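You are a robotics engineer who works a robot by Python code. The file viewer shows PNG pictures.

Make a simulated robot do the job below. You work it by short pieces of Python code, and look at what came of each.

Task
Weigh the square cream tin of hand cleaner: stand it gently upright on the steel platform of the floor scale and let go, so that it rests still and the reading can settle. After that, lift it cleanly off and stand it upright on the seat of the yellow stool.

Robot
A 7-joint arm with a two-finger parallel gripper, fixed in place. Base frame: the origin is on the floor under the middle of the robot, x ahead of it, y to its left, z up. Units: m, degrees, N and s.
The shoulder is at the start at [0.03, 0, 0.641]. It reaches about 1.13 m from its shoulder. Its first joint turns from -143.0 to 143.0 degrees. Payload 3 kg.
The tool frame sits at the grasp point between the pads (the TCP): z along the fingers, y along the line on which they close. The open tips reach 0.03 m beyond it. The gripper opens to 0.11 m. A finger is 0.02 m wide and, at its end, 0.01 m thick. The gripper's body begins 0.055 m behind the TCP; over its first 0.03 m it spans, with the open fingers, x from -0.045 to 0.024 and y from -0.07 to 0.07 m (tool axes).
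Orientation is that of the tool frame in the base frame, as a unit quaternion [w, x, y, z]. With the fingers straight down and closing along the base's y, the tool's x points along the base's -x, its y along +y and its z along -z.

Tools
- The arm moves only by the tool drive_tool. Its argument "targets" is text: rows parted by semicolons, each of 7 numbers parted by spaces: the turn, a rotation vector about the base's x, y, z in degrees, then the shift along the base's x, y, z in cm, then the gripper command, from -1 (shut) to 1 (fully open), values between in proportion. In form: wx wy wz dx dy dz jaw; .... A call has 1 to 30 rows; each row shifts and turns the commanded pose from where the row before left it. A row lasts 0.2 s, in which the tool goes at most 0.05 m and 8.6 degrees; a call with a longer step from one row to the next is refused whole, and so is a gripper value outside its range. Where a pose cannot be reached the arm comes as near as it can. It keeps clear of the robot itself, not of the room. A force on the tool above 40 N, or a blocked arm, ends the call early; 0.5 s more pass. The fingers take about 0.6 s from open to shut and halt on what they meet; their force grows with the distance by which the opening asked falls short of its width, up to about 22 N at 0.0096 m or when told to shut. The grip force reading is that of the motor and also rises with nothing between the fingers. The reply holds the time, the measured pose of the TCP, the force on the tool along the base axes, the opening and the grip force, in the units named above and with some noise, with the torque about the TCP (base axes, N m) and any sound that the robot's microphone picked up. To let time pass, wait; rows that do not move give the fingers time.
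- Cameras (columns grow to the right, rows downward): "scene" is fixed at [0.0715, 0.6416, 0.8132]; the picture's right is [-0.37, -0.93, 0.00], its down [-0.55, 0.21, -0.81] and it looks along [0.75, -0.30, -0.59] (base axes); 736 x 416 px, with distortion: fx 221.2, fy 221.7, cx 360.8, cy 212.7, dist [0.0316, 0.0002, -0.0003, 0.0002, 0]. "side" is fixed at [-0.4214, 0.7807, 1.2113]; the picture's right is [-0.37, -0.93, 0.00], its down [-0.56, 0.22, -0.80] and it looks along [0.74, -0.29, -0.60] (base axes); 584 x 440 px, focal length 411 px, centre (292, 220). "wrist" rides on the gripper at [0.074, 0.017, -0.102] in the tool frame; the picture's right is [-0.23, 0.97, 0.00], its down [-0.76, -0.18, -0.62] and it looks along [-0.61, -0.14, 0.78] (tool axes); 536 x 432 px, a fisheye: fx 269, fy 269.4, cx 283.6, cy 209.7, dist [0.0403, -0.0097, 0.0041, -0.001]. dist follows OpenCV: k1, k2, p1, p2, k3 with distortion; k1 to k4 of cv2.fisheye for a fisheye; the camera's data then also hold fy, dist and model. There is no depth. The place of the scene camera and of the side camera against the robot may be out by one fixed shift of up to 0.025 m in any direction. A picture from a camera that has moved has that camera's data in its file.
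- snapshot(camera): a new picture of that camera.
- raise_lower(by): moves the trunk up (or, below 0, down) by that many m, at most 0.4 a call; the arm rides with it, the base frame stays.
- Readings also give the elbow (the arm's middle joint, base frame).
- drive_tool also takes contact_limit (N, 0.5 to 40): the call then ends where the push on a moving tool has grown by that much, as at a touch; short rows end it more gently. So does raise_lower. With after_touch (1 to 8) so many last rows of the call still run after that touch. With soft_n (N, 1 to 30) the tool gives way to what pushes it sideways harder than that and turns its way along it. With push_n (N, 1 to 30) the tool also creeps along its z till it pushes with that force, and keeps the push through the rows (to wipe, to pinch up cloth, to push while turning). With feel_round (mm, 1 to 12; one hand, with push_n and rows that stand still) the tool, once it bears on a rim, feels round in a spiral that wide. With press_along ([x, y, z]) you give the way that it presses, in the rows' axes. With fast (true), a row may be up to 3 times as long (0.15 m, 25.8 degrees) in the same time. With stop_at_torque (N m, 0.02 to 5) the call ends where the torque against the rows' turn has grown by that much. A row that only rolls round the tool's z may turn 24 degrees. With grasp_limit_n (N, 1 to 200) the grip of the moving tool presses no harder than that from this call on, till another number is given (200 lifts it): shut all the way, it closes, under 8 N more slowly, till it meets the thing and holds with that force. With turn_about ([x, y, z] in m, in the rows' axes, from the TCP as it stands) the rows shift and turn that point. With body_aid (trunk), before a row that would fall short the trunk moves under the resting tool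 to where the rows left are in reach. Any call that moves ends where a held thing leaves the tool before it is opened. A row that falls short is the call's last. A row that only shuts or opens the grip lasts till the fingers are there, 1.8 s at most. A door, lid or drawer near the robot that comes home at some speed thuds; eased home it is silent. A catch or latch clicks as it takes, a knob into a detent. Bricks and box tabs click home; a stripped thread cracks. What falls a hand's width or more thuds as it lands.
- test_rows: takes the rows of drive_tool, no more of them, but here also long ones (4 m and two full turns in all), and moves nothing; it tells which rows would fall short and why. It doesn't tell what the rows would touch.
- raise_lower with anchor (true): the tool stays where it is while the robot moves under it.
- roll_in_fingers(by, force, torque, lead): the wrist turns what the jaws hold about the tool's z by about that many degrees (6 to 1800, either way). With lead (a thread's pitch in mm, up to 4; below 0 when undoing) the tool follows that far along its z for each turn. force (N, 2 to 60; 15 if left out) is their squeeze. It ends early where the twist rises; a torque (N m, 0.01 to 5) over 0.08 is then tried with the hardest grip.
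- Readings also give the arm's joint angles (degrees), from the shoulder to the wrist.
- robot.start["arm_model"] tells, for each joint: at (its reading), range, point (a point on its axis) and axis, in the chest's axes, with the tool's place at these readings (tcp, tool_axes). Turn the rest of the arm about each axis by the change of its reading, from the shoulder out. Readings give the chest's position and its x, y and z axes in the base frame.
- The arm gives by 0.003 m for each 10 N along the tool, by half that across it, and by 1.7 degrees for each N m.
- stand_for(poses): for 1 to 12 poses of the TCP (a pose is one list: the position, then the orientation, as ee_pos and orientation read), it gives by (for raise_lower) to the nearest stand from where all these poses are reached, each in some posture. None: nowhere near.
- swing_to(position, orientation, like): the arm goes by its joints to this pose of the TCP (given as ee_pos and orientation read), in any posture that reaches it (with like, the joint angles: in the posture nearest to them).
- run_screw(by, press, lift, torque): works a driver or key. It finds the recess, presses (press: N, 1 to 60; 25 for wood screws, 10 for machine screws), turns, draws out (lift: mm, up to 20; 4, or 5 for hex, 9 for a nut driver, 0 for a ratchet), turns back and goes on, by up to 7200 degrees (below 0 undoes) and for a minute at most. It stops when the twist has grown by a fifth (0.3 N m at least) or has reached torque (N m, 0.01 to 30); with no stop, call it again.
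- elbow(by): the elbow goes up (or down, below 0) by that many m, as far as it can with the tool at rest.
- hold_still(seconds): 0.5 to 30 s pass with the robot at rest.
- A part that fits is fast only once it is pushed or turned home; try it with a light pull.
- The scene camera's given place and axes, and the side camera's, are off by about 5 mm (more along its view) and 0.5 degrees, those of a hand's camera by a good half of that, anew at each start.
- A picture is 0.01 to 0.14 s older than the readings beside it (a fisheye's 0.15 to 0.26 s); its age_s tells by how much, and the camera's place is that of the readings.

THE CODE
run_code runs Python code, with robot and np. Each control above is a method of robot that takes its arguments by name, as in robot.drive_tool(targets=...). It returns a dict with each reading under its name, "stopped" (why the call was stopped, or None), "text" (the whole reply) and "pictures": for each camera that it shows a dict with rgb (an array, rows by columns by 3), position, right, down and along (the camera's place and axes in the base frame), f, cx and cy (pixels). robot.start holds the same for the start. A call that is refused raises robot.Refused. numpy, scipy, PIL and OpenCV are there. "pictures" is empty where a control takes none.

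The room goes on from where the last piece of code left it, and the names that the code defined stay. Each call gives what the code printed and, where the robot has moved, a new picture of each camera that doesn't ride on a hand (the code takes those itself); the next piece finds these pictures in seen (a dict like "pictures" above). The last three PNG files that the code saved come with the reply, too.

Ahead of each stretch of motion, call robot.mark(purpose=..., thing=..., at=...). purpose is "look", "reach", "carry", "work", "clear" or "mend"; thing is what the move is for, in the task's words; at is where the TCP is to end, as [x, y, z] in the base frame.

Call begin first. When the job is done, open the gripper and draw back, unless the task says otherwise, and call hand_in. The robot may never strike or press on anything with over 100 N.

Request:
begin()

```text
The code runs in /workdir/runs/start0.
t: 0.0
ee_pos: [0.573, 0.257, 0.9497]
orientation: [0.001, 0.002, 1.0, 0.0]
contact_force: [0.4, -0.6, 0.4]
ft_torque: [0.03, -0.01, 0.03]
finger_gap: 0.1099
finger_force: 0.1
joint angles: [-26.9, 14.0, 0.8, 5.0, -1.4, 39.4, 25.2]
elbow: [0.3611, 0.1589, 1.1522]
trunk travel left (down, up): [-0.019, 0.471]
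chest position: [0.0001, 0.0011, 0.7249]
chest axes: [[1.0, -0.0002, -0.0006], [0.0002, 1.0, 0.0], [0.0006, 0.0, 1.0]]
at 0 s; pictures: scene, side
```

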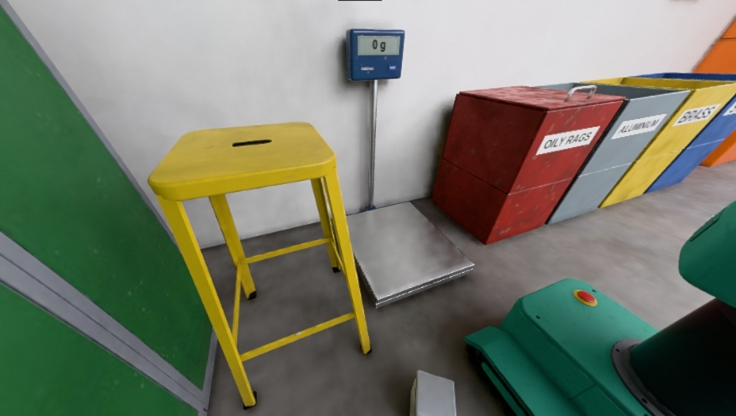

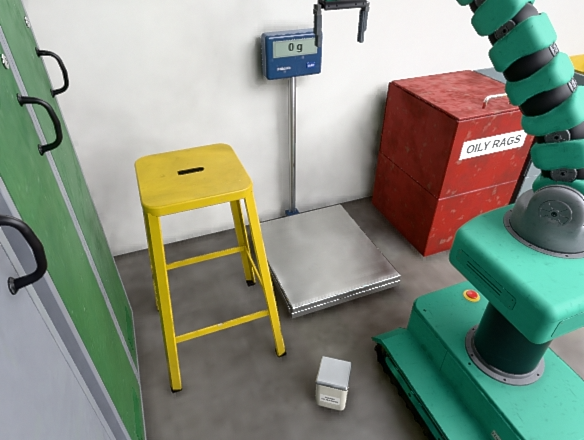

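```python
import json
from PIL import Image
s=robot.start
for k,v in s.items():
    if k not in('pictures',): print(k, v)
for k,p in s['pictures'].items():
    print(k,{a:(b if a!='rgb' else b.shape) for a,b in p.items()})
w=robot.snapshot(camera='wrist')
p=w['pictures']['wrist']
print({a:(b if a!='rgb' else b.shape) for a,b in p.items()})
Image.fromarray(p['rgb']).resize((1072,864),Image.LANCZOS).save('wrist.png')
for k in ['scene','side']:
    im=Image.fromarray(s['pictures'][k]['rgb']); im.resize((im.width*2,im.height*2),Image.LANCZOS).save(k+'.png')
```

```text
stopped None
text t: 0.0
ee_pos: [0.573, 0.257, 0.9497]
orientation: [0.001, 0.002, 1.0, 0.0]
contact_force: [0.4, -0.6, 0.4]
ft_torque: [0.03, -0.01, 0.03]
finger_gap: 0.1099
finger_force: 0.1
joint angles: [-26.9, 14.0, 0.8, 5.0, -1.4, 39.4, 25.2]
elbow: [0.3611, 0.1589, 1.1522]
trunk travel left (down, up): [-0.019, 0.471]
chest position: [0.0001, 0.0011, 0.7249]
chest axes: [[1.0, -0.0002, -0.0006], [0.0002, 1.0, 0.0], [0.0006, 0.0, 1.0]]
t 0.0
ee_pos [0.573, 0.257, 0.9497]
orientation [0.001, 0.002, 1.0, 0.0]
contact_force [0.4, -0.6, 0.4]
ft_torque [0.03, -0.01, 0.03]
finger_gap 0.1099
finger_force 0.1
joint angles [-26.9, 14.0, 0.8, 5.0, -1.4, 39.4, 25.2]
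elbow [0.3611, 0.1589, 1.1522]
trunk travel left (down, up) [-0.019, 0.471]
chest position [0.0001, 0.0011, 0.7249]
chest axes [[1.0, -0.0002, -0.0006], [0.0002, 1.0, 0.0], [0.0006, 0.0, 1.0]]
arm_model {'at': [-26.85, 14.0, 0.81, 4.95, -1.37, 39.39, 25.15], 'range': [[-141.0, 141.0], [-24.0, 37.0], [-36.0, 36.0], [-17.0, 37.0], [-164.0, 164.0], [-39.0, 39.0], [-172.0, 172.0]], 'point': [[0.0296, 0.0, -0.0835], [0.0752, 0.0231, 0.1349], [0.1615, 0.0657, 0.2419], [0.3592, 0.1568, 0.4283], [0.4166, 0.1837, 0.4623], [0.5723, 0.2567, 0.4226], [0.5724, 0.2567, 0.3626]], 'axis': [[0.0006, 0.0, -1.0], [-1.355, 2.6765, -0.0007], [1.3268, 0.6714, -1.3375], [-1.7382, 3.6016, 0.0835], [0.7979, 0.3741, 0.4725], [-1.2733, 2.7164, -0.0007], [0.0007, 0.0001, -1.0]], 'slides': [False, False, False, False, False, False, False], 'tcp': [0.5724, 0.2567, 0.2276], 'tool_axes': [[-1.0, 0.0007, -0.0007], [0.0007, 1.0, 0.0001], [0.0007, 0.0001, -1.0]]}
scene {'position': array([0.0715, 0.6416, 0.8132]), 'right': array([-0.3652, -0.9309,  0.    ]), 'down': array([-0.5469,  0.2145, -0.8093]), 'along': array([ 0.7534, -0.2955, -0.5875]), 'f': 221.2, 'cx': 360.8, 'cy': 212.7, 'fy': 221.7, 'dist': array([ 0.0316,  0.0002, -0.0003,  0.0002,  0.    ]), 'model': 'radial', 'age_s': 0.04, 'rgb': (416, 736, 3)}
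wrist {'position': array([0.5002, 0.2721, 1.0518]), 'right': array([ 0.2291,  0.9734, -0.001 ]), 'down': array([ 0.7619, -0.1787,  0.6226]), 'along': array([ 0.6059, -0.1434, -0.7825]), 'f': 269.0, 'cx': 283.6, 'cy': 209.7, 'fy': 269.4, 'dist': array([ 0.0403, -0.0097,  0.0041, -0.001 ]), 'model': 'fisheye', 'age_s': 0.189, 'rgb': (432, 536, 3)}
side {'position': array([-0.4214,  0.7807,  1.2113]), 'right': array([-0.369 , -0.9294,  0.    ]), 'down': array([-0.5583,  0.2217, -0.7995]), 'along': array([ 0.743 , -0.295 , -0.6007]), 'f': 410.6, 'cx': 292.0, 'cy': 220.0, 'age_s': 0.031, 'rgb': (440, 584, 3)}
{'position': array([0.5002, 0.2721, 1.0518]), 'right': array([ 0.2291,  0.9734, -0.001 ]), 'down': array([ 0.7619, -0.1787,  0.6226]), 'along': array([ 0.6059, -0.1434, -0.7825]), 'f': 269.0, 'cx': 283.6, 'cy': 209.7, 'fy': 269.4, 'dist': array([ 0.0403, -0.0097,  0.0041, -0.001 ]), 'model': 'fisheye', 'age_s': 0.189, 'rgb': (432, 536, 3)}
at 0 s; pictures: wrist.png, scene.png, side.png
```

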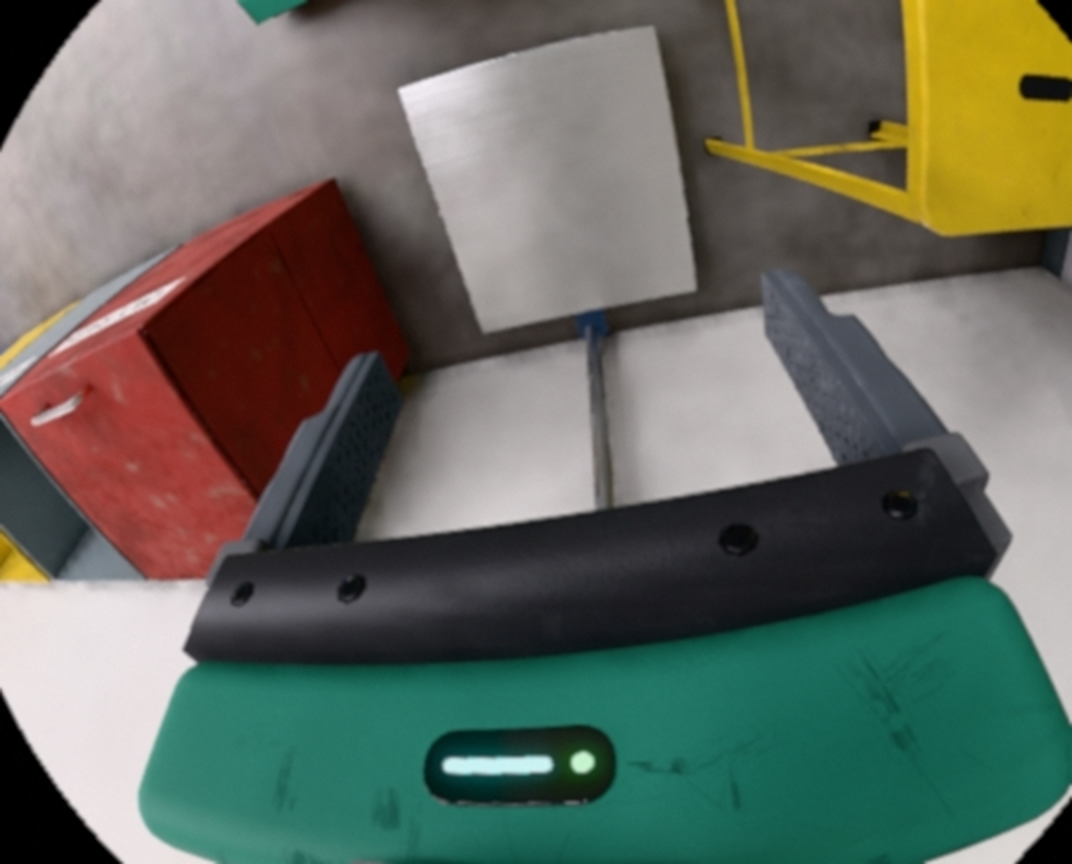

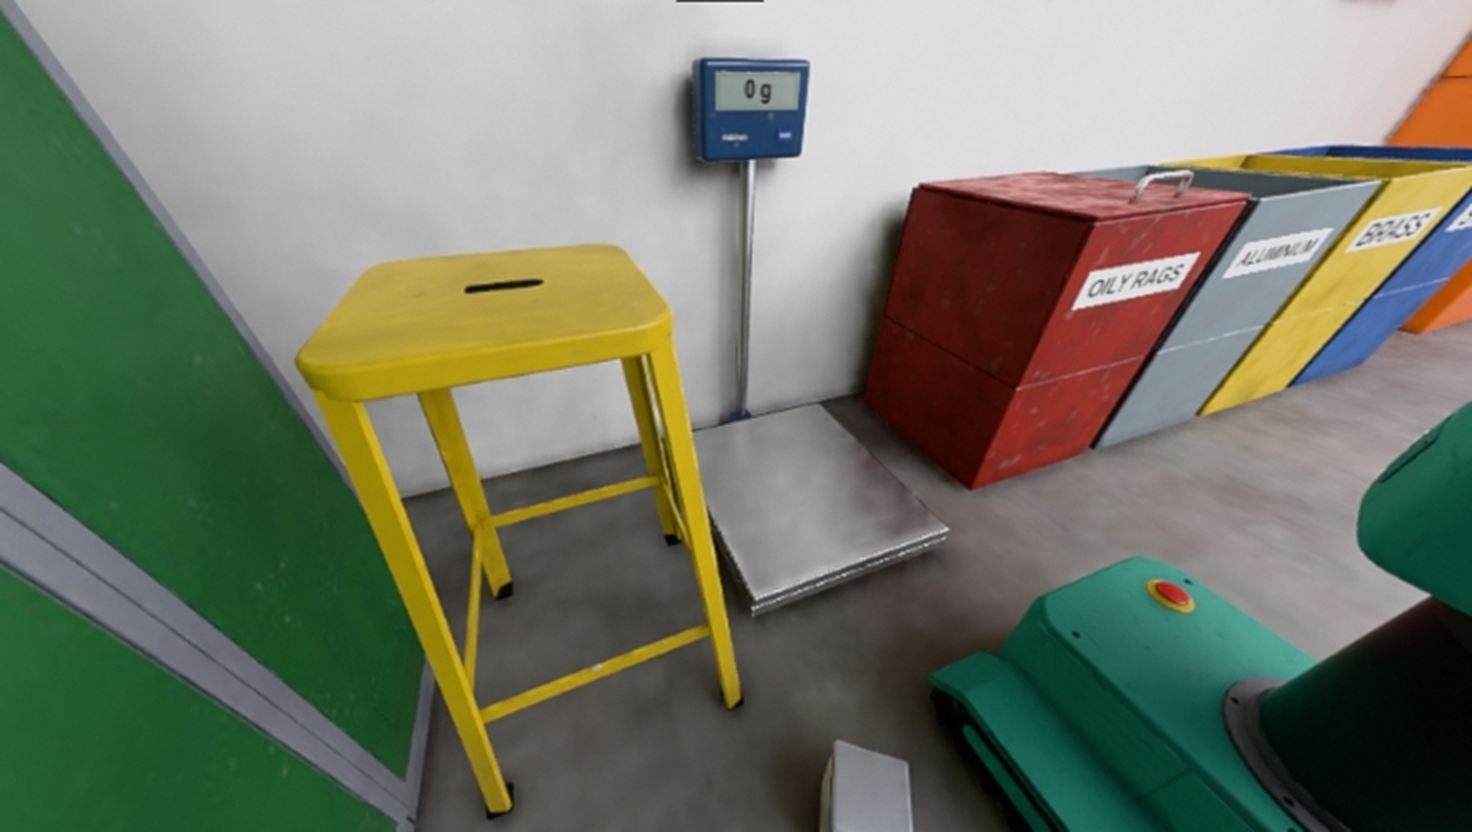

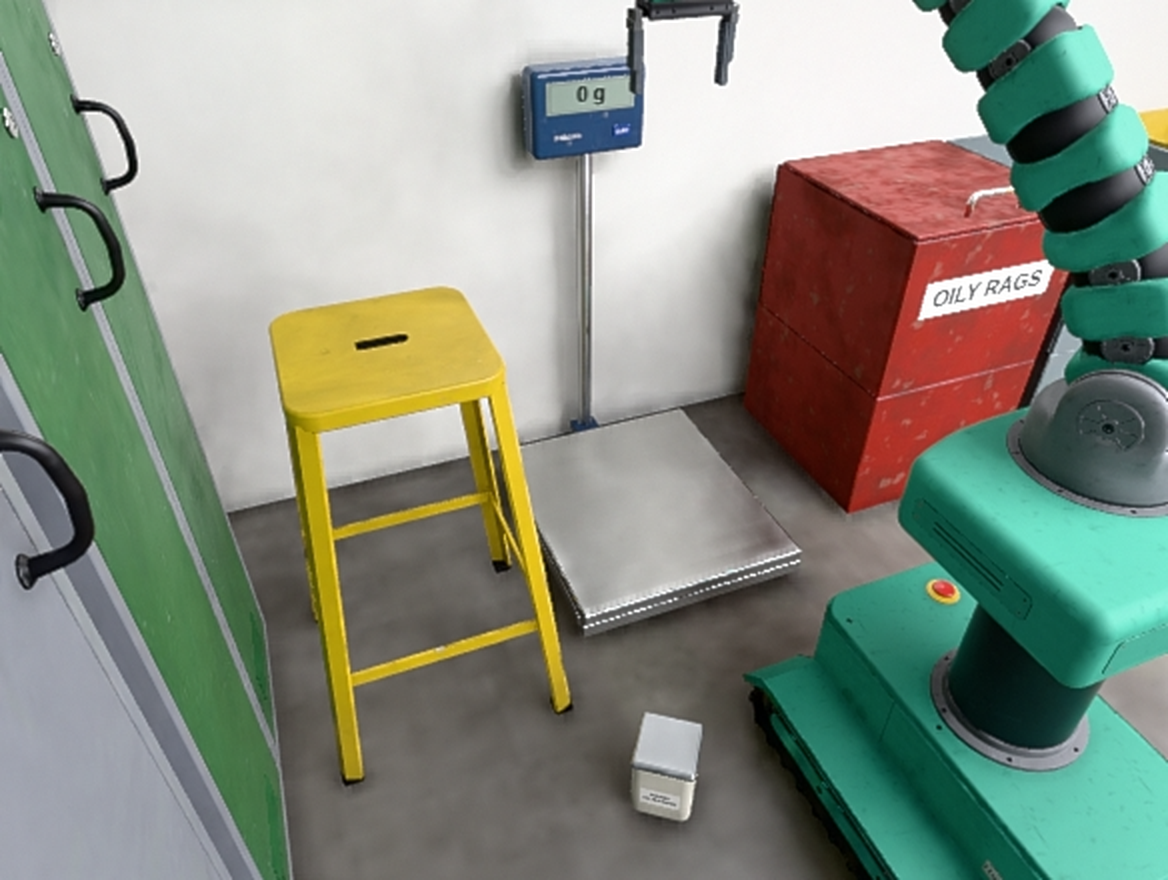

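```python
import cv2
from scipy.spatial.transform import Rotation as R
P0={k:robot.snapshot(camera=k)['pictures'][k] for k in ['scene','side','wrist']}
def avg(cam,n=6):
    ps=[robot.snapshot(camera=cam)['pictures'][cam] for _ in range(n)]
    p=dict(ps[0]); p['rgb']=np.mean([q['rgb'] for q in ps],0).round().astype(np.uint8); return p
P0={k:avg(k) for k in ['scene','side','wrist']}
def Kof(p): return np.array([[p['f'],0,p['cx']],[0,p.get('fy',p['f']),p['cy']],[0,0,1.]])
def Rof(p):
    M=np.array([p['right'],p['down'],p['along']]).T
    u,_,v=np.linalg.svd(M); return u@v
def ray(p,uv):
    uv=np.array(uv,float).reshape(1,1,2)
    if p.get('model')=='fisheye': n=cv2.fisheye.undistortPoints(uv,Kof(p),np.array(p['dist']))[0,0]
    elif 'dist' in p: n=cv2.undistortPoints(uv,Kof(p),np.array(p['dist']))[0,0]
    else: n=(uv[0,0]-[p['cx'],p['cy']])/p['f']
    d=Rof(p)@np.array([n[0],n[1],1]); return d/np.linalg.norm(d)
def proj(p,X):
    X=np.array(X,float).reshape(-1,3); c=(X-p['position'])@Rof(p)
    if p.get('model')=='fisheye': o=cv2.fisheye.projectPoints(c.reshape(-1,1,3),np.zeros(3),np.zeros(3),Kof(p),np.array(p['dist']))[0]
    else: o=cv2.projectPoints(c.reshape(-1,1,3),np.zeros(3),np.zeros(3),Kof(p),np.array(p.get('dist',np.zeros(5))))[0]
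    return o.reshape(-1,2)
def onz(p,uv,z):
    d=ray(p,uv); return p['position']+d*(z-p['position'][2])/d[2]
def tri(obs):
    A=np.zeros((3,3));b=np.zeros(3)
    for p,uv in obs:
        d=ray(p,uv);M=np.eye(3)-np.outer(d,d);A+=M;b+=M@p['position']
    X=np.linalg.solve(A,b)
    return X,[np.round(proj(p,X)[0]-uv,1) for p,uv in obs]
from PIL import ImageDraw
def crop(p,box,sc,name,pts=None,step=10):
    x0,y0,x1,y1=box
    im=Image.fromarray(p['rgb']).crop(box).resize(((x1-x0)*sc,(y1-y0)*sc),Image.BICUBIC)
    d=ImageDraw.Draw(im)
    for x in range((x0//step+1)*step,x1,step):
        X=(x-x0+.5)*sc; d.line([X,0,X,6],fill='red'); d.text((X-8,8),str(x),fill='red')
    for y in range((y0//step+1)*step,y1,step):
        Y=(y-y0+.5)*sc; d.line([0,Y,6,Y],fill='red'); d.text((8,Y-5),str(y),fill='red')
    if pts is not None:
        for u,v in pts:
            X=(u-x0+.5)*sc;Y=(v-y0+.5)*sc; d.ellipse([X-2,Y-2,X+2,Y+2],fill='magenta')
    im.save(name)
crop(P0['side'],(295,340,375,420),12,'a.png')
crop(P0['scene'],(390,350,480,416),12,'b.png')
```

```text
at 0 s; pictures: a.png, b.png
```

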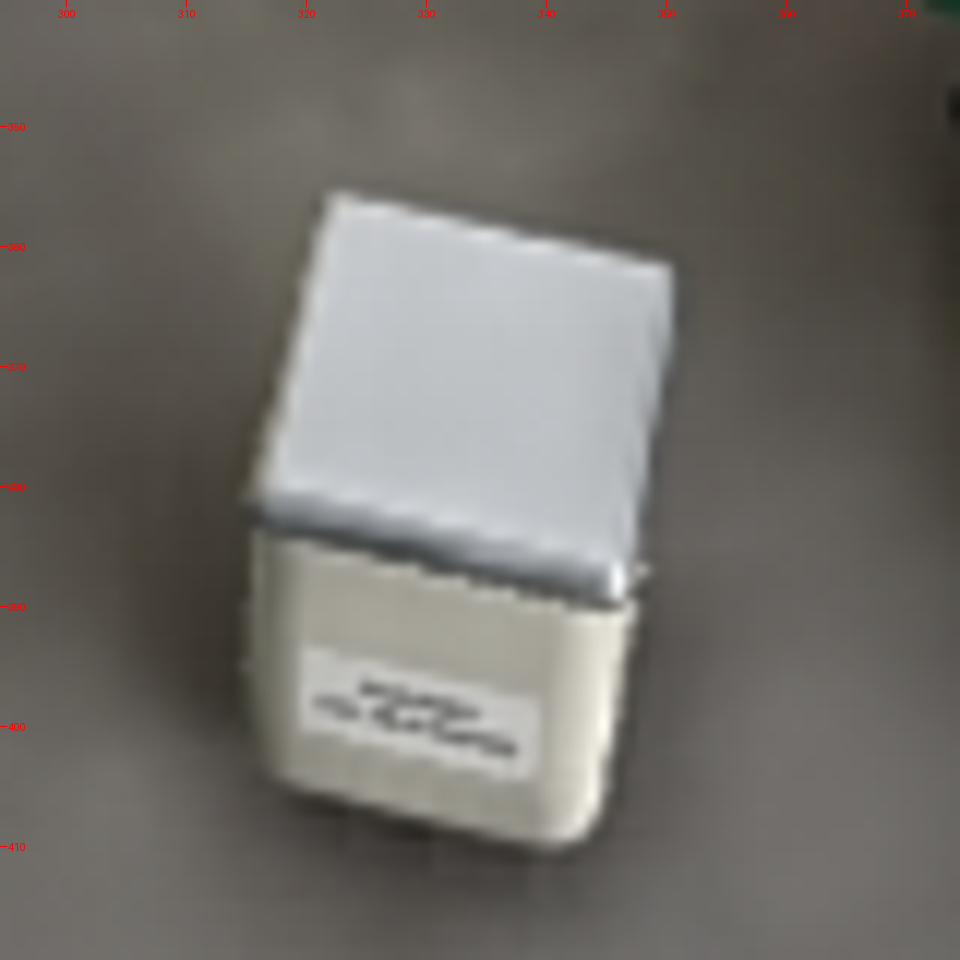

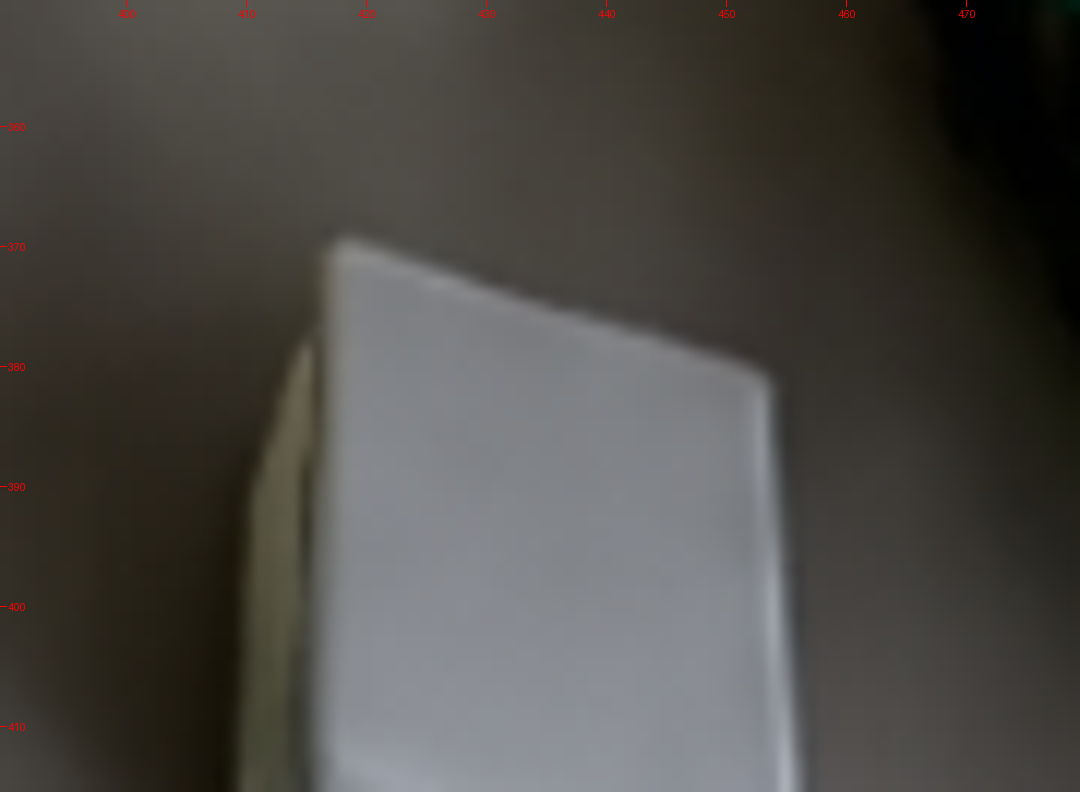

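```python
S,D,W=P0['scene'],P0['side'],P0['wrist']
for a,b in [((417,369.2),(322.2,355.3)),((453.9,380.5),(350.6,361.4))]:
    print(tri([(S,a),(D,b)]))
for z in [0.1,0.12,0.14]:
    c=[onz(D,u,z) for u in [(322.2,355.3),(350.6,361.4),(347.6,387),(316,380.5)]]
    print(z,np.round(c,3),[np.linalg.norm(c[i]-c[(i+1)%4]).round(4) for i in range(4)])
print([onz(D,u,0).round(3) for u in [(316,404),(344.5,411)]])
crop(D,(240,190,420,330),6,'a.png')
crop(S,(330,190,490,320),6,'b.png')
crop(W,(180,0,380,190),5,'c.png')
```

```text
(array([0.23609872, 0.42128165, 0.14332343]), [array([-0.2,  0.1]), array([ 0.2, -0.1])])
(array([0.18170748, 0.35379767, 0.15162491]), [array([-0.6,  0.5]), array([ 0.5, -0.4])])
0.1 [[0.263 0.407 0.1  ]
 [0.21  0.335 0.1  ]
 [0.138 0.384 0.1  ]
 [0.191 0.461 0.1  ]] [np.float64(0.0892), np.float64(0.0874), np.float64(0.0937), np.float64(0.0896)]
0.12 [[0.25  0.414 0.12 ]
 [0.199 0.343 0.12 ]
 [0.128 0.391 0.12 ]
 [0.18  0.467 0.12 ]] [np.float64(0.0876), np.float64(0.0858), np.float64(0.0921), np.float64(0.0879)]
0.14 [[0.238 0.421 0.14 ]
 [0.188 0.351 0.14 ]
 [0.118 0.398 0.14 ]
 [0.169 0.473 0.14 ]] [np.float64(0.086), np.float64(0.0843), np.float64(0.0904), np.float64(0.0863)]
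[array([0.174, 0.465, 0.   ]), array([0.122, 0.394, 0.   ])]
at 0 s; pictures: a.png, b.png, c.png
```

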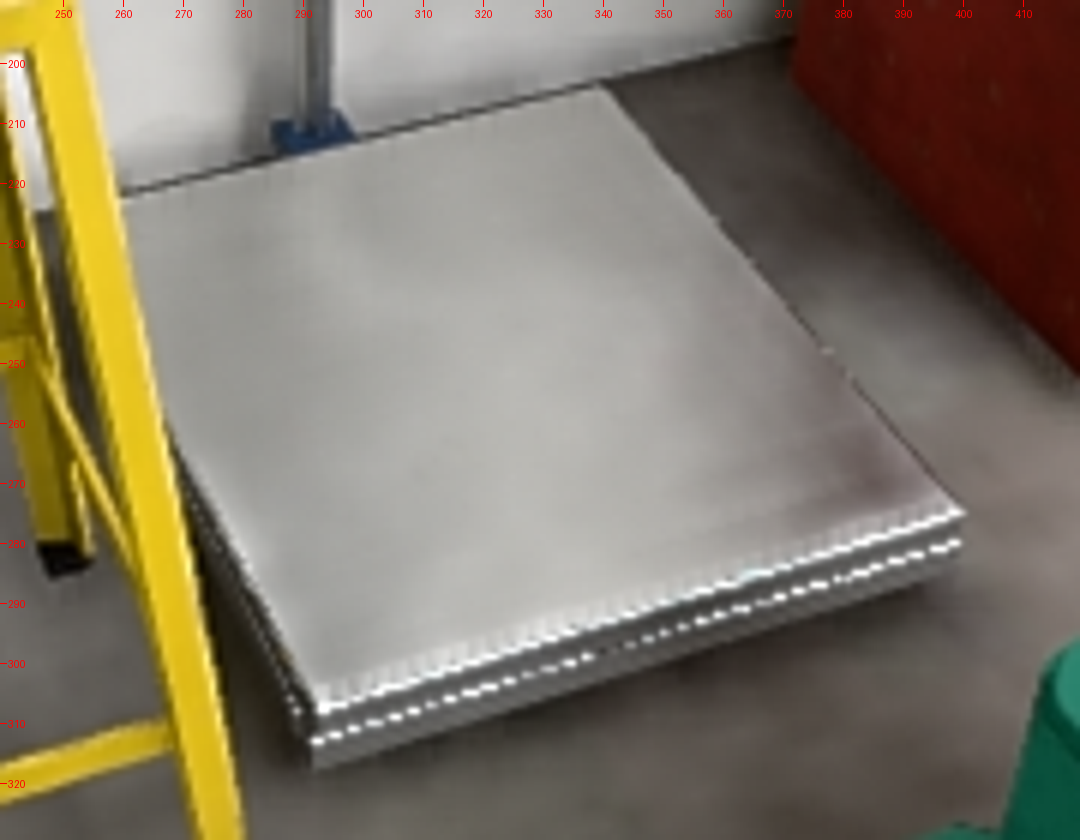

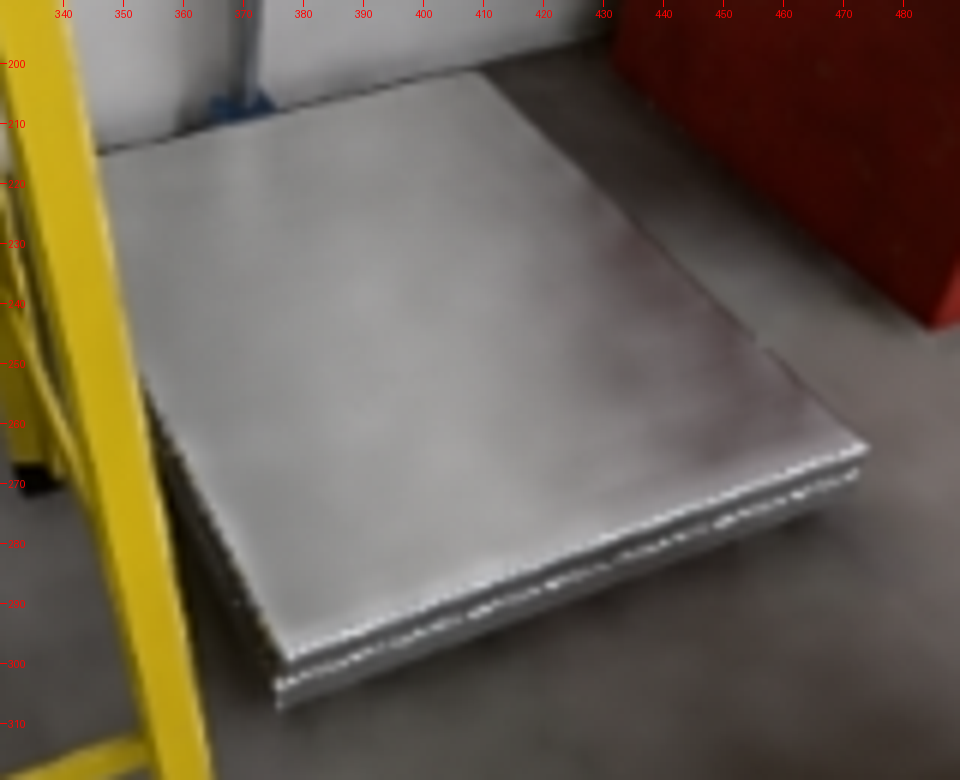

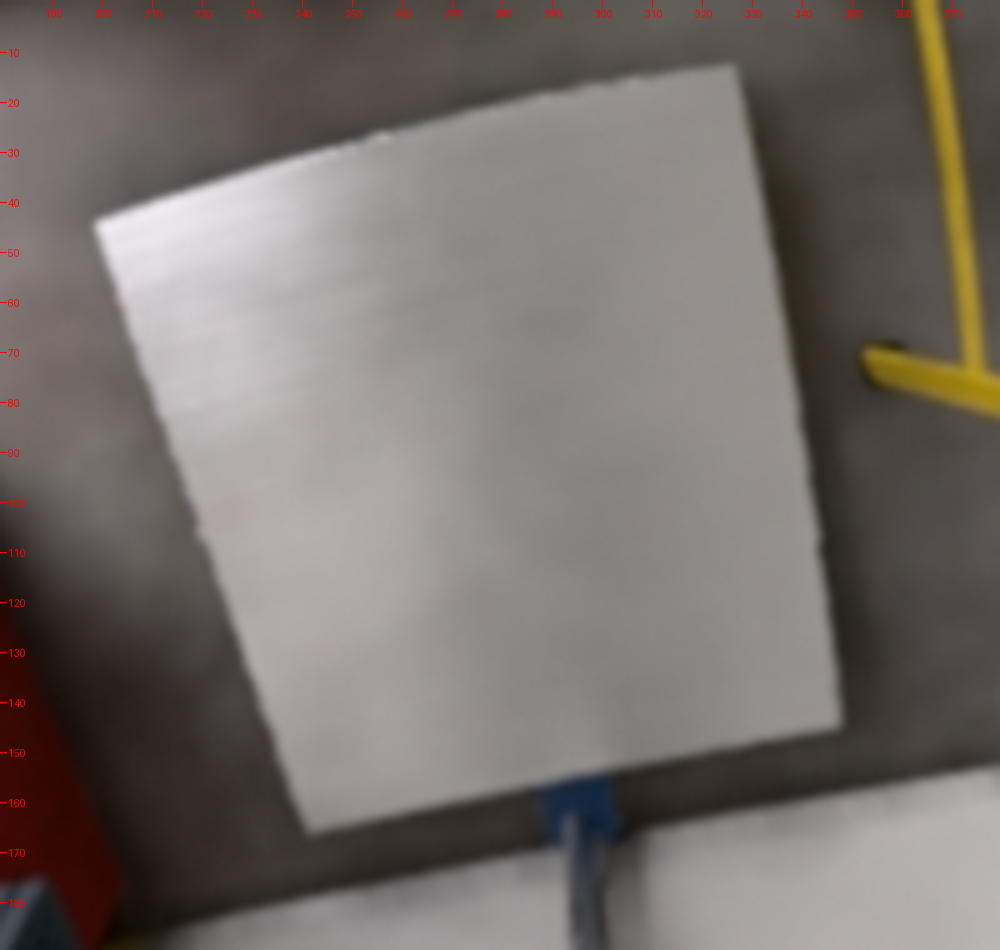

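```python
pl={'nl':[(377.3,299),(292.7,308.2),(326.8,12.3)],'nr':[(474.5,263.8),(400.5,274.8),(198,44)],'fr':[(409.5,201.2),(339.5,203.3),(241,166.5)]}
for k,(a,b,c) in pl.items():
    print(k,tri([(S,a),(D,b)]),tri([(S,a),(D,b),(W,c)]))
for z in [0.04,0.06,0.08]:
    c=[onz(W,u,z) for u in [(326.8,12.3),(198,44),(241,166.5),(348.2,144.5)]]
    print(z,np.round(c,3),[np.linalg.norm(c[i]-c[(i+1)%4]).round(4) for i in range(4)])
crop(D,(120,130,270,230),7,'a.png')
crop(S,(140,110,350,215),5,'b.png')
crop(W,(420,0,536,140),7,'c.png')
```

```text
nl (array([0.48807382, 0.41528615, 0.08311961]), [array([-0.4,  0.2]), array([ 0.4, -0.2])]) (array([0.48306283, 0.41798599, 0.09067621]), [array([-0.4,  0.4]), array([ 0.3, -0.4]), array([-0.2, -0. ])])
nr (array([ 0.48367143, -0.02942622,  0.09193698]), [array([-0.1,  0.3]), array([ 0.1, -0.4])]) (array([ 0.47812887, -0.02154739,  0.10017086]), [array([0. , 0.5]), array([-0.5, -0.4]), array([-0.6,  0. ])])
fr (array([ 0.96542751, -0.0092151 ,  0.11970436]), [array([-0.1, -0.2]), array([0.1, 0.3])]) (array([ 0.97296684, -0.01459653,  0.11368334]), [array([-0.1, -0.2]), array([0.3, 0.3]), array([0.2, 0. ])])
0.04 [[ 0.482  0.426  0.04 ]
 [ 0.477 -0.038  0.04 ]
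 [ 1.01  -0.038  0.04 ]
 [ 1.009  0.427  0.04 ]] [np.float64(0.4645), np.float64(0.5323), np.float64(0.4647), np.float64(0.5264)]
0.06 [[ 0.483  0.423  0.06 ]
 [ 0.478 -0.032  0.06 ]
 [ 1.    -0.032  0.06 ]
 [ 0.999  0.424  0.06 ]] [np.float64(0.4554), np.float64(0.5218), np.float64(0.4555), np.float64(0.516)]
0.08 [[ 0.483  0.42   0.08 ]
 [ 0.478 -0.026  0.08 ]
 [ 0.99  -0.026  0.08 ]
 [ 0.989  0.421  0.08 ]] [np.float64(0.4462), np.float64(0.5112), np.float64(0.4463), np.float64(0.5056)]
at 0 s; pictures: a.png, b.png, c.png
```

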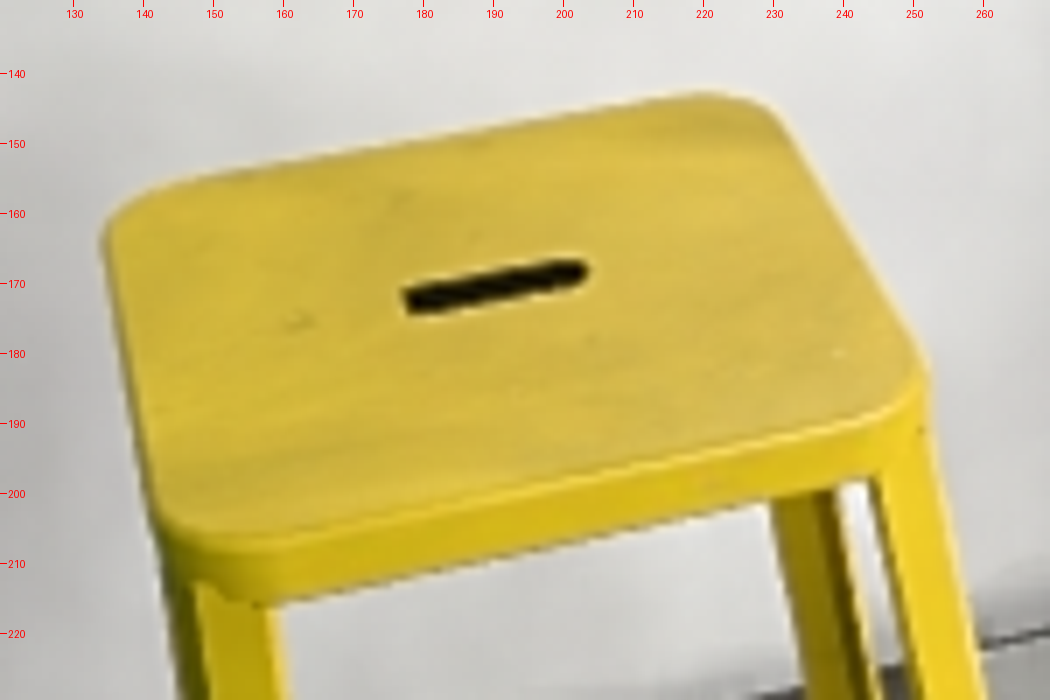

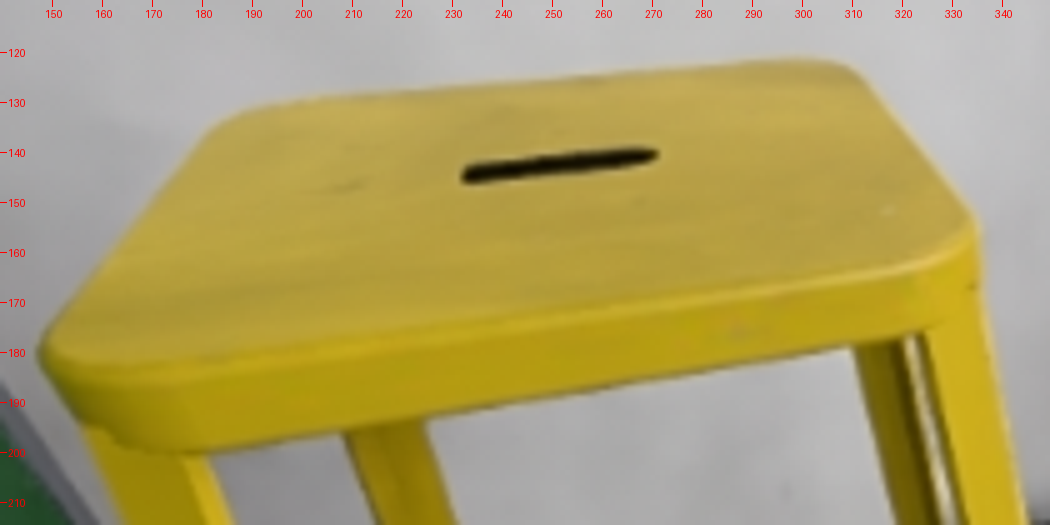

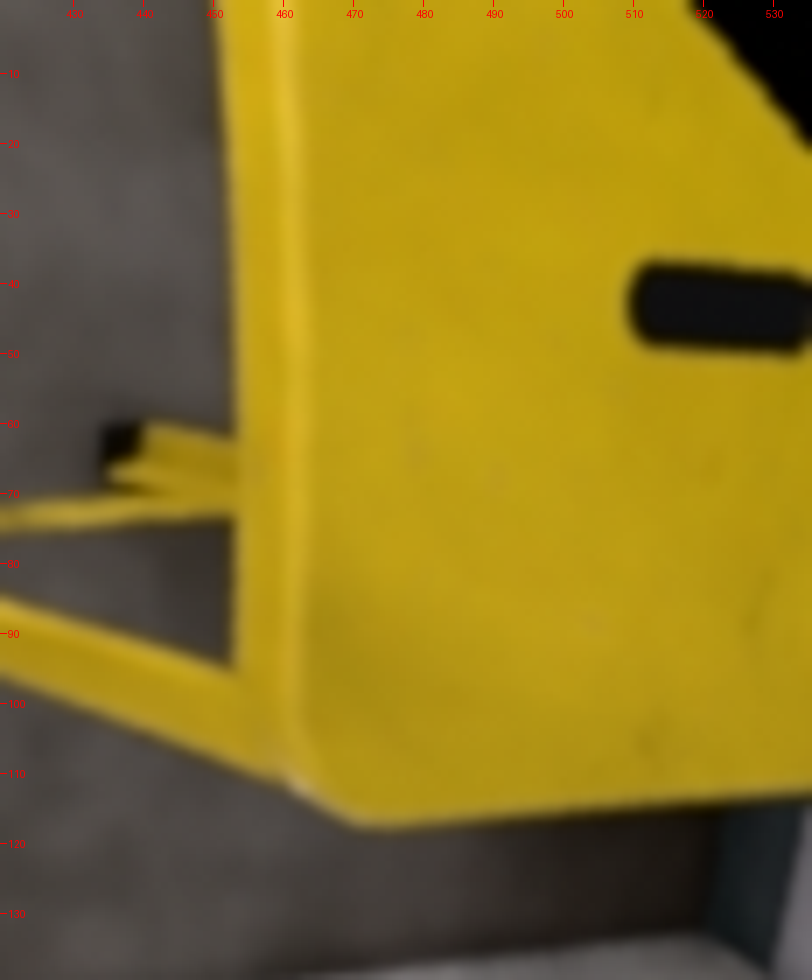

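```python
print('slot r',tri([(S,(271.2,140.2)),(D,(203.6,168))]),tri([(S,(271.2,140.2)),(D,(203.6,168)),(W,(509,43))]))
print('slot l',tri([(S,(231.5,144.7)),(D,(176.8,172.7))]))
print('speck',tri([(S,(317,151.4)),(D,(239.3,180))]))
tips=[[0.573,0.257+s*0.06,0.9497-0.03] for s in(1,-1)]
print(proj(D,tips),proj(W,tips))
crop(D,(300,0,390,60),12,'a.png',proj(D,tips))
crop(D,(150,250,310,410),6,'b.png')
crop(S,(220,250,400,416),6,'c.png')
```

```text
slot r (array([0.55058949, 0.64621914, 0.66822233]), [array([-0.3,  0.2]), array([ 0.2, -0.2])]) (array([0.55517347, 0.64279853, 0.66268327]), [array([2. , 2.1]), array([1.4, 0.6]), array([4.8, 2.3])])
slot l (array([0.55285806, 0.71681139, 0.6672436 ]), [array([ 0., -0.]), array([-0.,  0.])])
speck (array([0.45208955, 0.57581096, 0.67087544]), [array([-0.5,  0.2]), array([ 0.3, -0.1])])
[[317.01476873  53.99693976]
 [358.3577778   49.35157653]] [[391.64360958 147.46422939]
 [191.42055393 187.78233715]]
at 0 s; pictures: a.png, b.png, c.png
```

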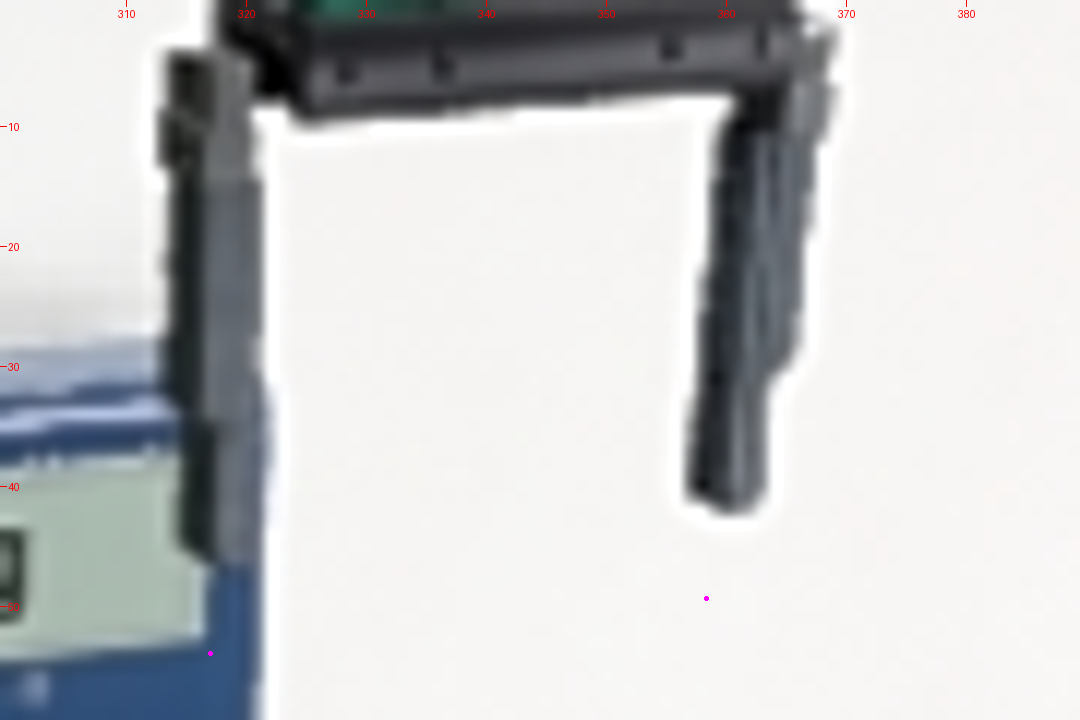

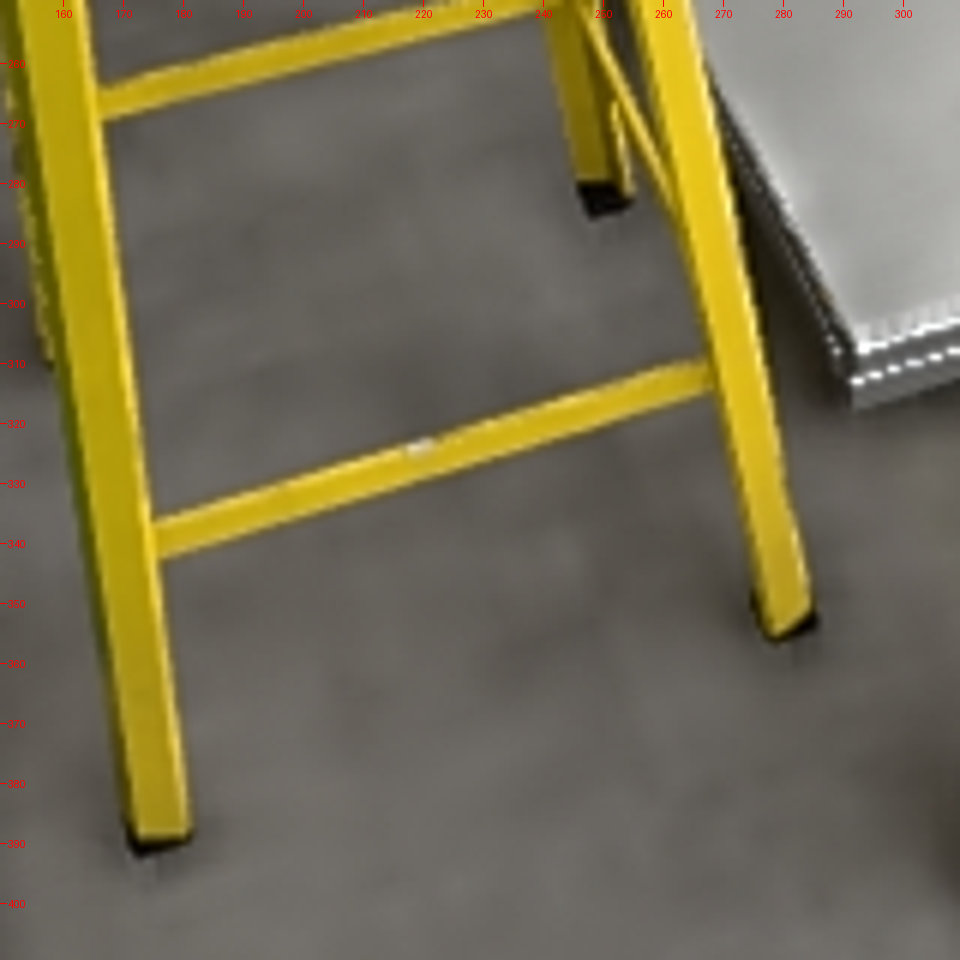

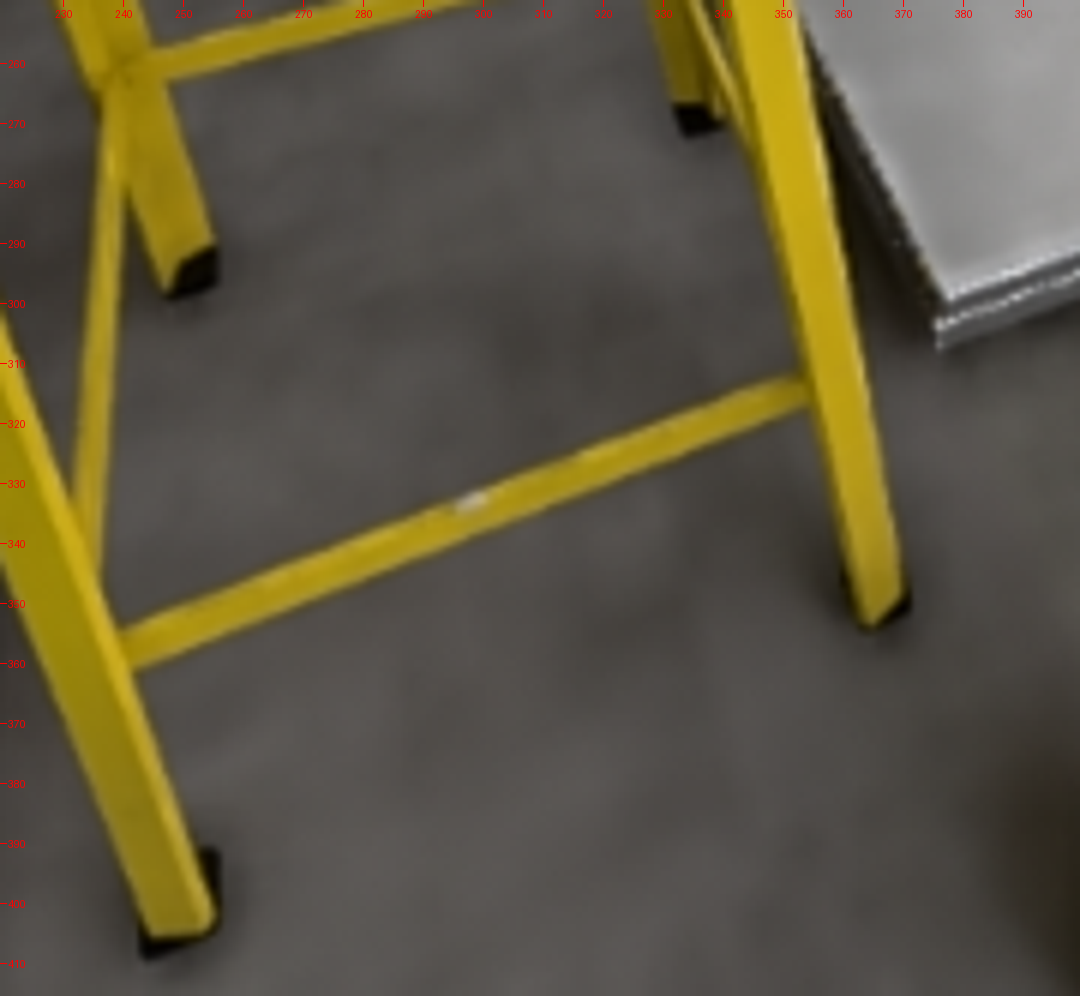

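```python
from scipy.optimize import least_squares
def adj(p,dp,dr):
    q=dict(p); M=R.from_rotvec(dr).as_matrix()@Rof(p)
    q['position']=p['position']+dp; q['right'],q['down'],q['along']=M.T; return q
pts={
'nl':dict(S=(377.3,299),D=(292.7,308.2),W=(326.8,12.3)),
'nr':dict(S=(474.5,263.8),D=(400.5,274.8),W=(198,44)),
'fr':dict(S=(409.5,201.2),D=(339.5,203.3),W=(241,166.5)),
'slotr':dict(S=(271.2,140.2),D=(203.6,168),W=(509,43)),
'slotl':dict(S=(231.5,144.7),D=(176.8,172.7)),
'speck':dict(S=(317,151.4),D=(239.3,180)),
'rung':dict(S=(298,333),D=(219.3,324)),
'f1':dict(S=(243.3,409.5),D=(171.8,392.3)),
'f2':dict(S=(364,355),D=(278,356.8)),
'f3':dict(S=(333.3,272.5),D=(247.8,285.8)),
't1':dict(S=(417,369.2),D=(322.2,355.3)),
't2':dict(S=(453.9,380.5),D=(350.6,361.4)),
}
names=list(pts); C={'S':S,'D':D,'W':W}
X0=np.array([tri([(C[c],uv) for c,uv in pts[n].items()])[0] for n in names])
def cams(x):
    return {'S':adj(S,x[0:3]+x[3:6],x[6:9]),'D':adj(D,x[0:3]+x[9:12],x[12:15]),'W':adj(W,x[15:18],x[18:21])}
def res(x):
    c=cams(x); X=dict(zip(names,x[21:].reshape(-1,3))); r=[]
    r+=list(x[0:3]/0.012)+list(x[3:6]/.004)+list(x[9:12]/.004)+list(x[15:18]/.002)+list(x[6:9]/.006)+list(x[12:15]/.006)+list(x[18:21]/.004)
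    for n in names:
        for k,uv in pts[n].items(): r+=list((proj(c[k],X[n])[0]-uv)/0.5)
    r+=list(((proj(c['D'],tips)-np.array([[317.8,45.7],[360,41.5]]))/0.7).ravel())
    r+=[X[f][2]/.002 for f in('f1','f2','f3')]
    for a,b in [('nl','nr'),('nl','fr'),('slotr','slotl'),('slotr','speck'),('t1','t2')]: r.append((X[a][2]-X[b][2])/.001)
    return np.array(r)
sol=least_squares(res,np.r_[np.zeros(21),X0.ravel()])
print(sol.cost,sol.x[:21].round(4))
sd=np.sqrt(np.diag(np.linalg.inv(sol.jac.T@sol.jac)))
for n,X,e in zip(names,sol.x[21:].reshape(-1,3),sd[21:].reshape(-1,3)): print(n,X.round(4),e.round(4))
CC=cams(sol.x); S2,D2=CC['S'],CC['D']
zt=sol.x[-1]
c=np.array([onz(D2,u,zt) for u in [(322.2,355.3),(350.6,361.4),(347.6,387),(316,380.5)]])
print(c.round(4),c.mean(0),[np.linalg.norm(c[i]-c[(i+1)%4]).round(4) for i in range(4)],[np.degrees(np.arctan2(*(c[i]-c[(i+1)%4])[1::-1])).round(1) for i in range(4)])
print([onz(D2,u,0).round(3) for u in [(316,404),(344.5,411)]])
zs=sol.x[21+9+2]
print('seat',[onz(D2,u,zs).round(3) for u in [(134,161),(150,155),(220,143),(231,146),(251,181),(240,190),(160,206),(141,198)]])
print('base',tri([(S2,(465,339)),(D2,(372,338))]),tri([(S2,(586,297)),(D2,(471,295))]))
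print('display',tri([(S2,(351,80)),(D2,(268,79))]))
print('locker',[onz(D2,u,0).round(3) for u in [(115,257),(138,345),(146,438)]])
```

```text
7.654309978642709 [ 0.0011  0.0028 -0.0178 -0.0001  0.0005 -0.003   0.0022  0.0017 -0.0025
  0.0003 -0.0002  0.001   0.0006  0.0028 -0.001   0.0003  0.0002  0.0005
  0.0002 -0.0012  0.002 ]
nl [0.4827 0.4212 0.0698] [0.0041 0.0032 0.0066]
nr [ 0.4815 -0.0276  0.0698] [0.0041 0.0045 0.0066]
fr [ 0.9976 -0.0284  0.0699] [0.0069 0.0048 0.0067]
slotr [0.5541 0.648  0.6461] [0.0028 0.0028 0.0023]
slotl [0.5545 0.7191 0.646 ] [0.0043 0.0032 0.0024]
speck [0.4608 0.5763 0.6462] [0.004  0.0026 0.0025]
rung [0.3922 0.6918 0.2101] [0.0066 0.0037 0.0073]
f1 [3.620e-01 8.731e-01 3.000e-04] [0.0054 0.0044 0.0019]
f2 [ 0.3596  0.5222 -0.    ] [0.0051 0.004  0.002 ]
f3 [0.7102 0.5234 0.    ] [0.0058 0.0042 0.002 ]
t1 [0.2339 0.4258 0.1263] [0.0049 0.0037 0.0053]
t2 [0.182  0.3552 0.1265] [0.0048 0.0039 0.0053]
[[0.2328 0.4252 0.1265]
 [0.1828 0.3558 0.1265]
 [0.1133 0.4025 0.1265]
 [0.1642 0.4767 0.1265]] [0.17328385 0.41504578 0.12646185] [np.float64(0.0855), np.float64(0.0837), np.float64(0.0899), np.float64(0.0858)] [np.float64(54.2), np.float64(-33.9), np.float64(-124.5), np.float64(143.1)]
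[array([0.162, 0.473, 0.   ]), array([0.111, 0.402, 0.   ])]
seat [array([0.662, 0.817, 0.646]), array([0.682, 0.773, 0.646]), array([0.682, 0.573, 0.646]), array([0.651, 0.547, 0.646]), array([0.445, 0.551, 0.646]), array([0.414, 0.588, 0.646]), array([0.417, 0.779, 0.646]), array([0.468, 0.817, 0.646])]
base (array([0.25994866, 0.23145516, 0.08034552]), [array([ 0.1, -0.1]), array([-0.1,  0.1])]) (array([ 0.19008222, -0.05966954,  0.23870778]), [array([-0. ,  0.2]), array([ 0. , -0.1])])
display (array([1.03464951, 0.30300285, 0.69400182]), [array([0.8, 0.1]), array([-0.9, -0.1])])
locker [array([1.084, 1.005, 0.   ]), array([0.581, 0.954, 0.   ]), array([0.249, 0.962, 0.   ])]
at 0 s; pictures: none, as the robot has not moved
```

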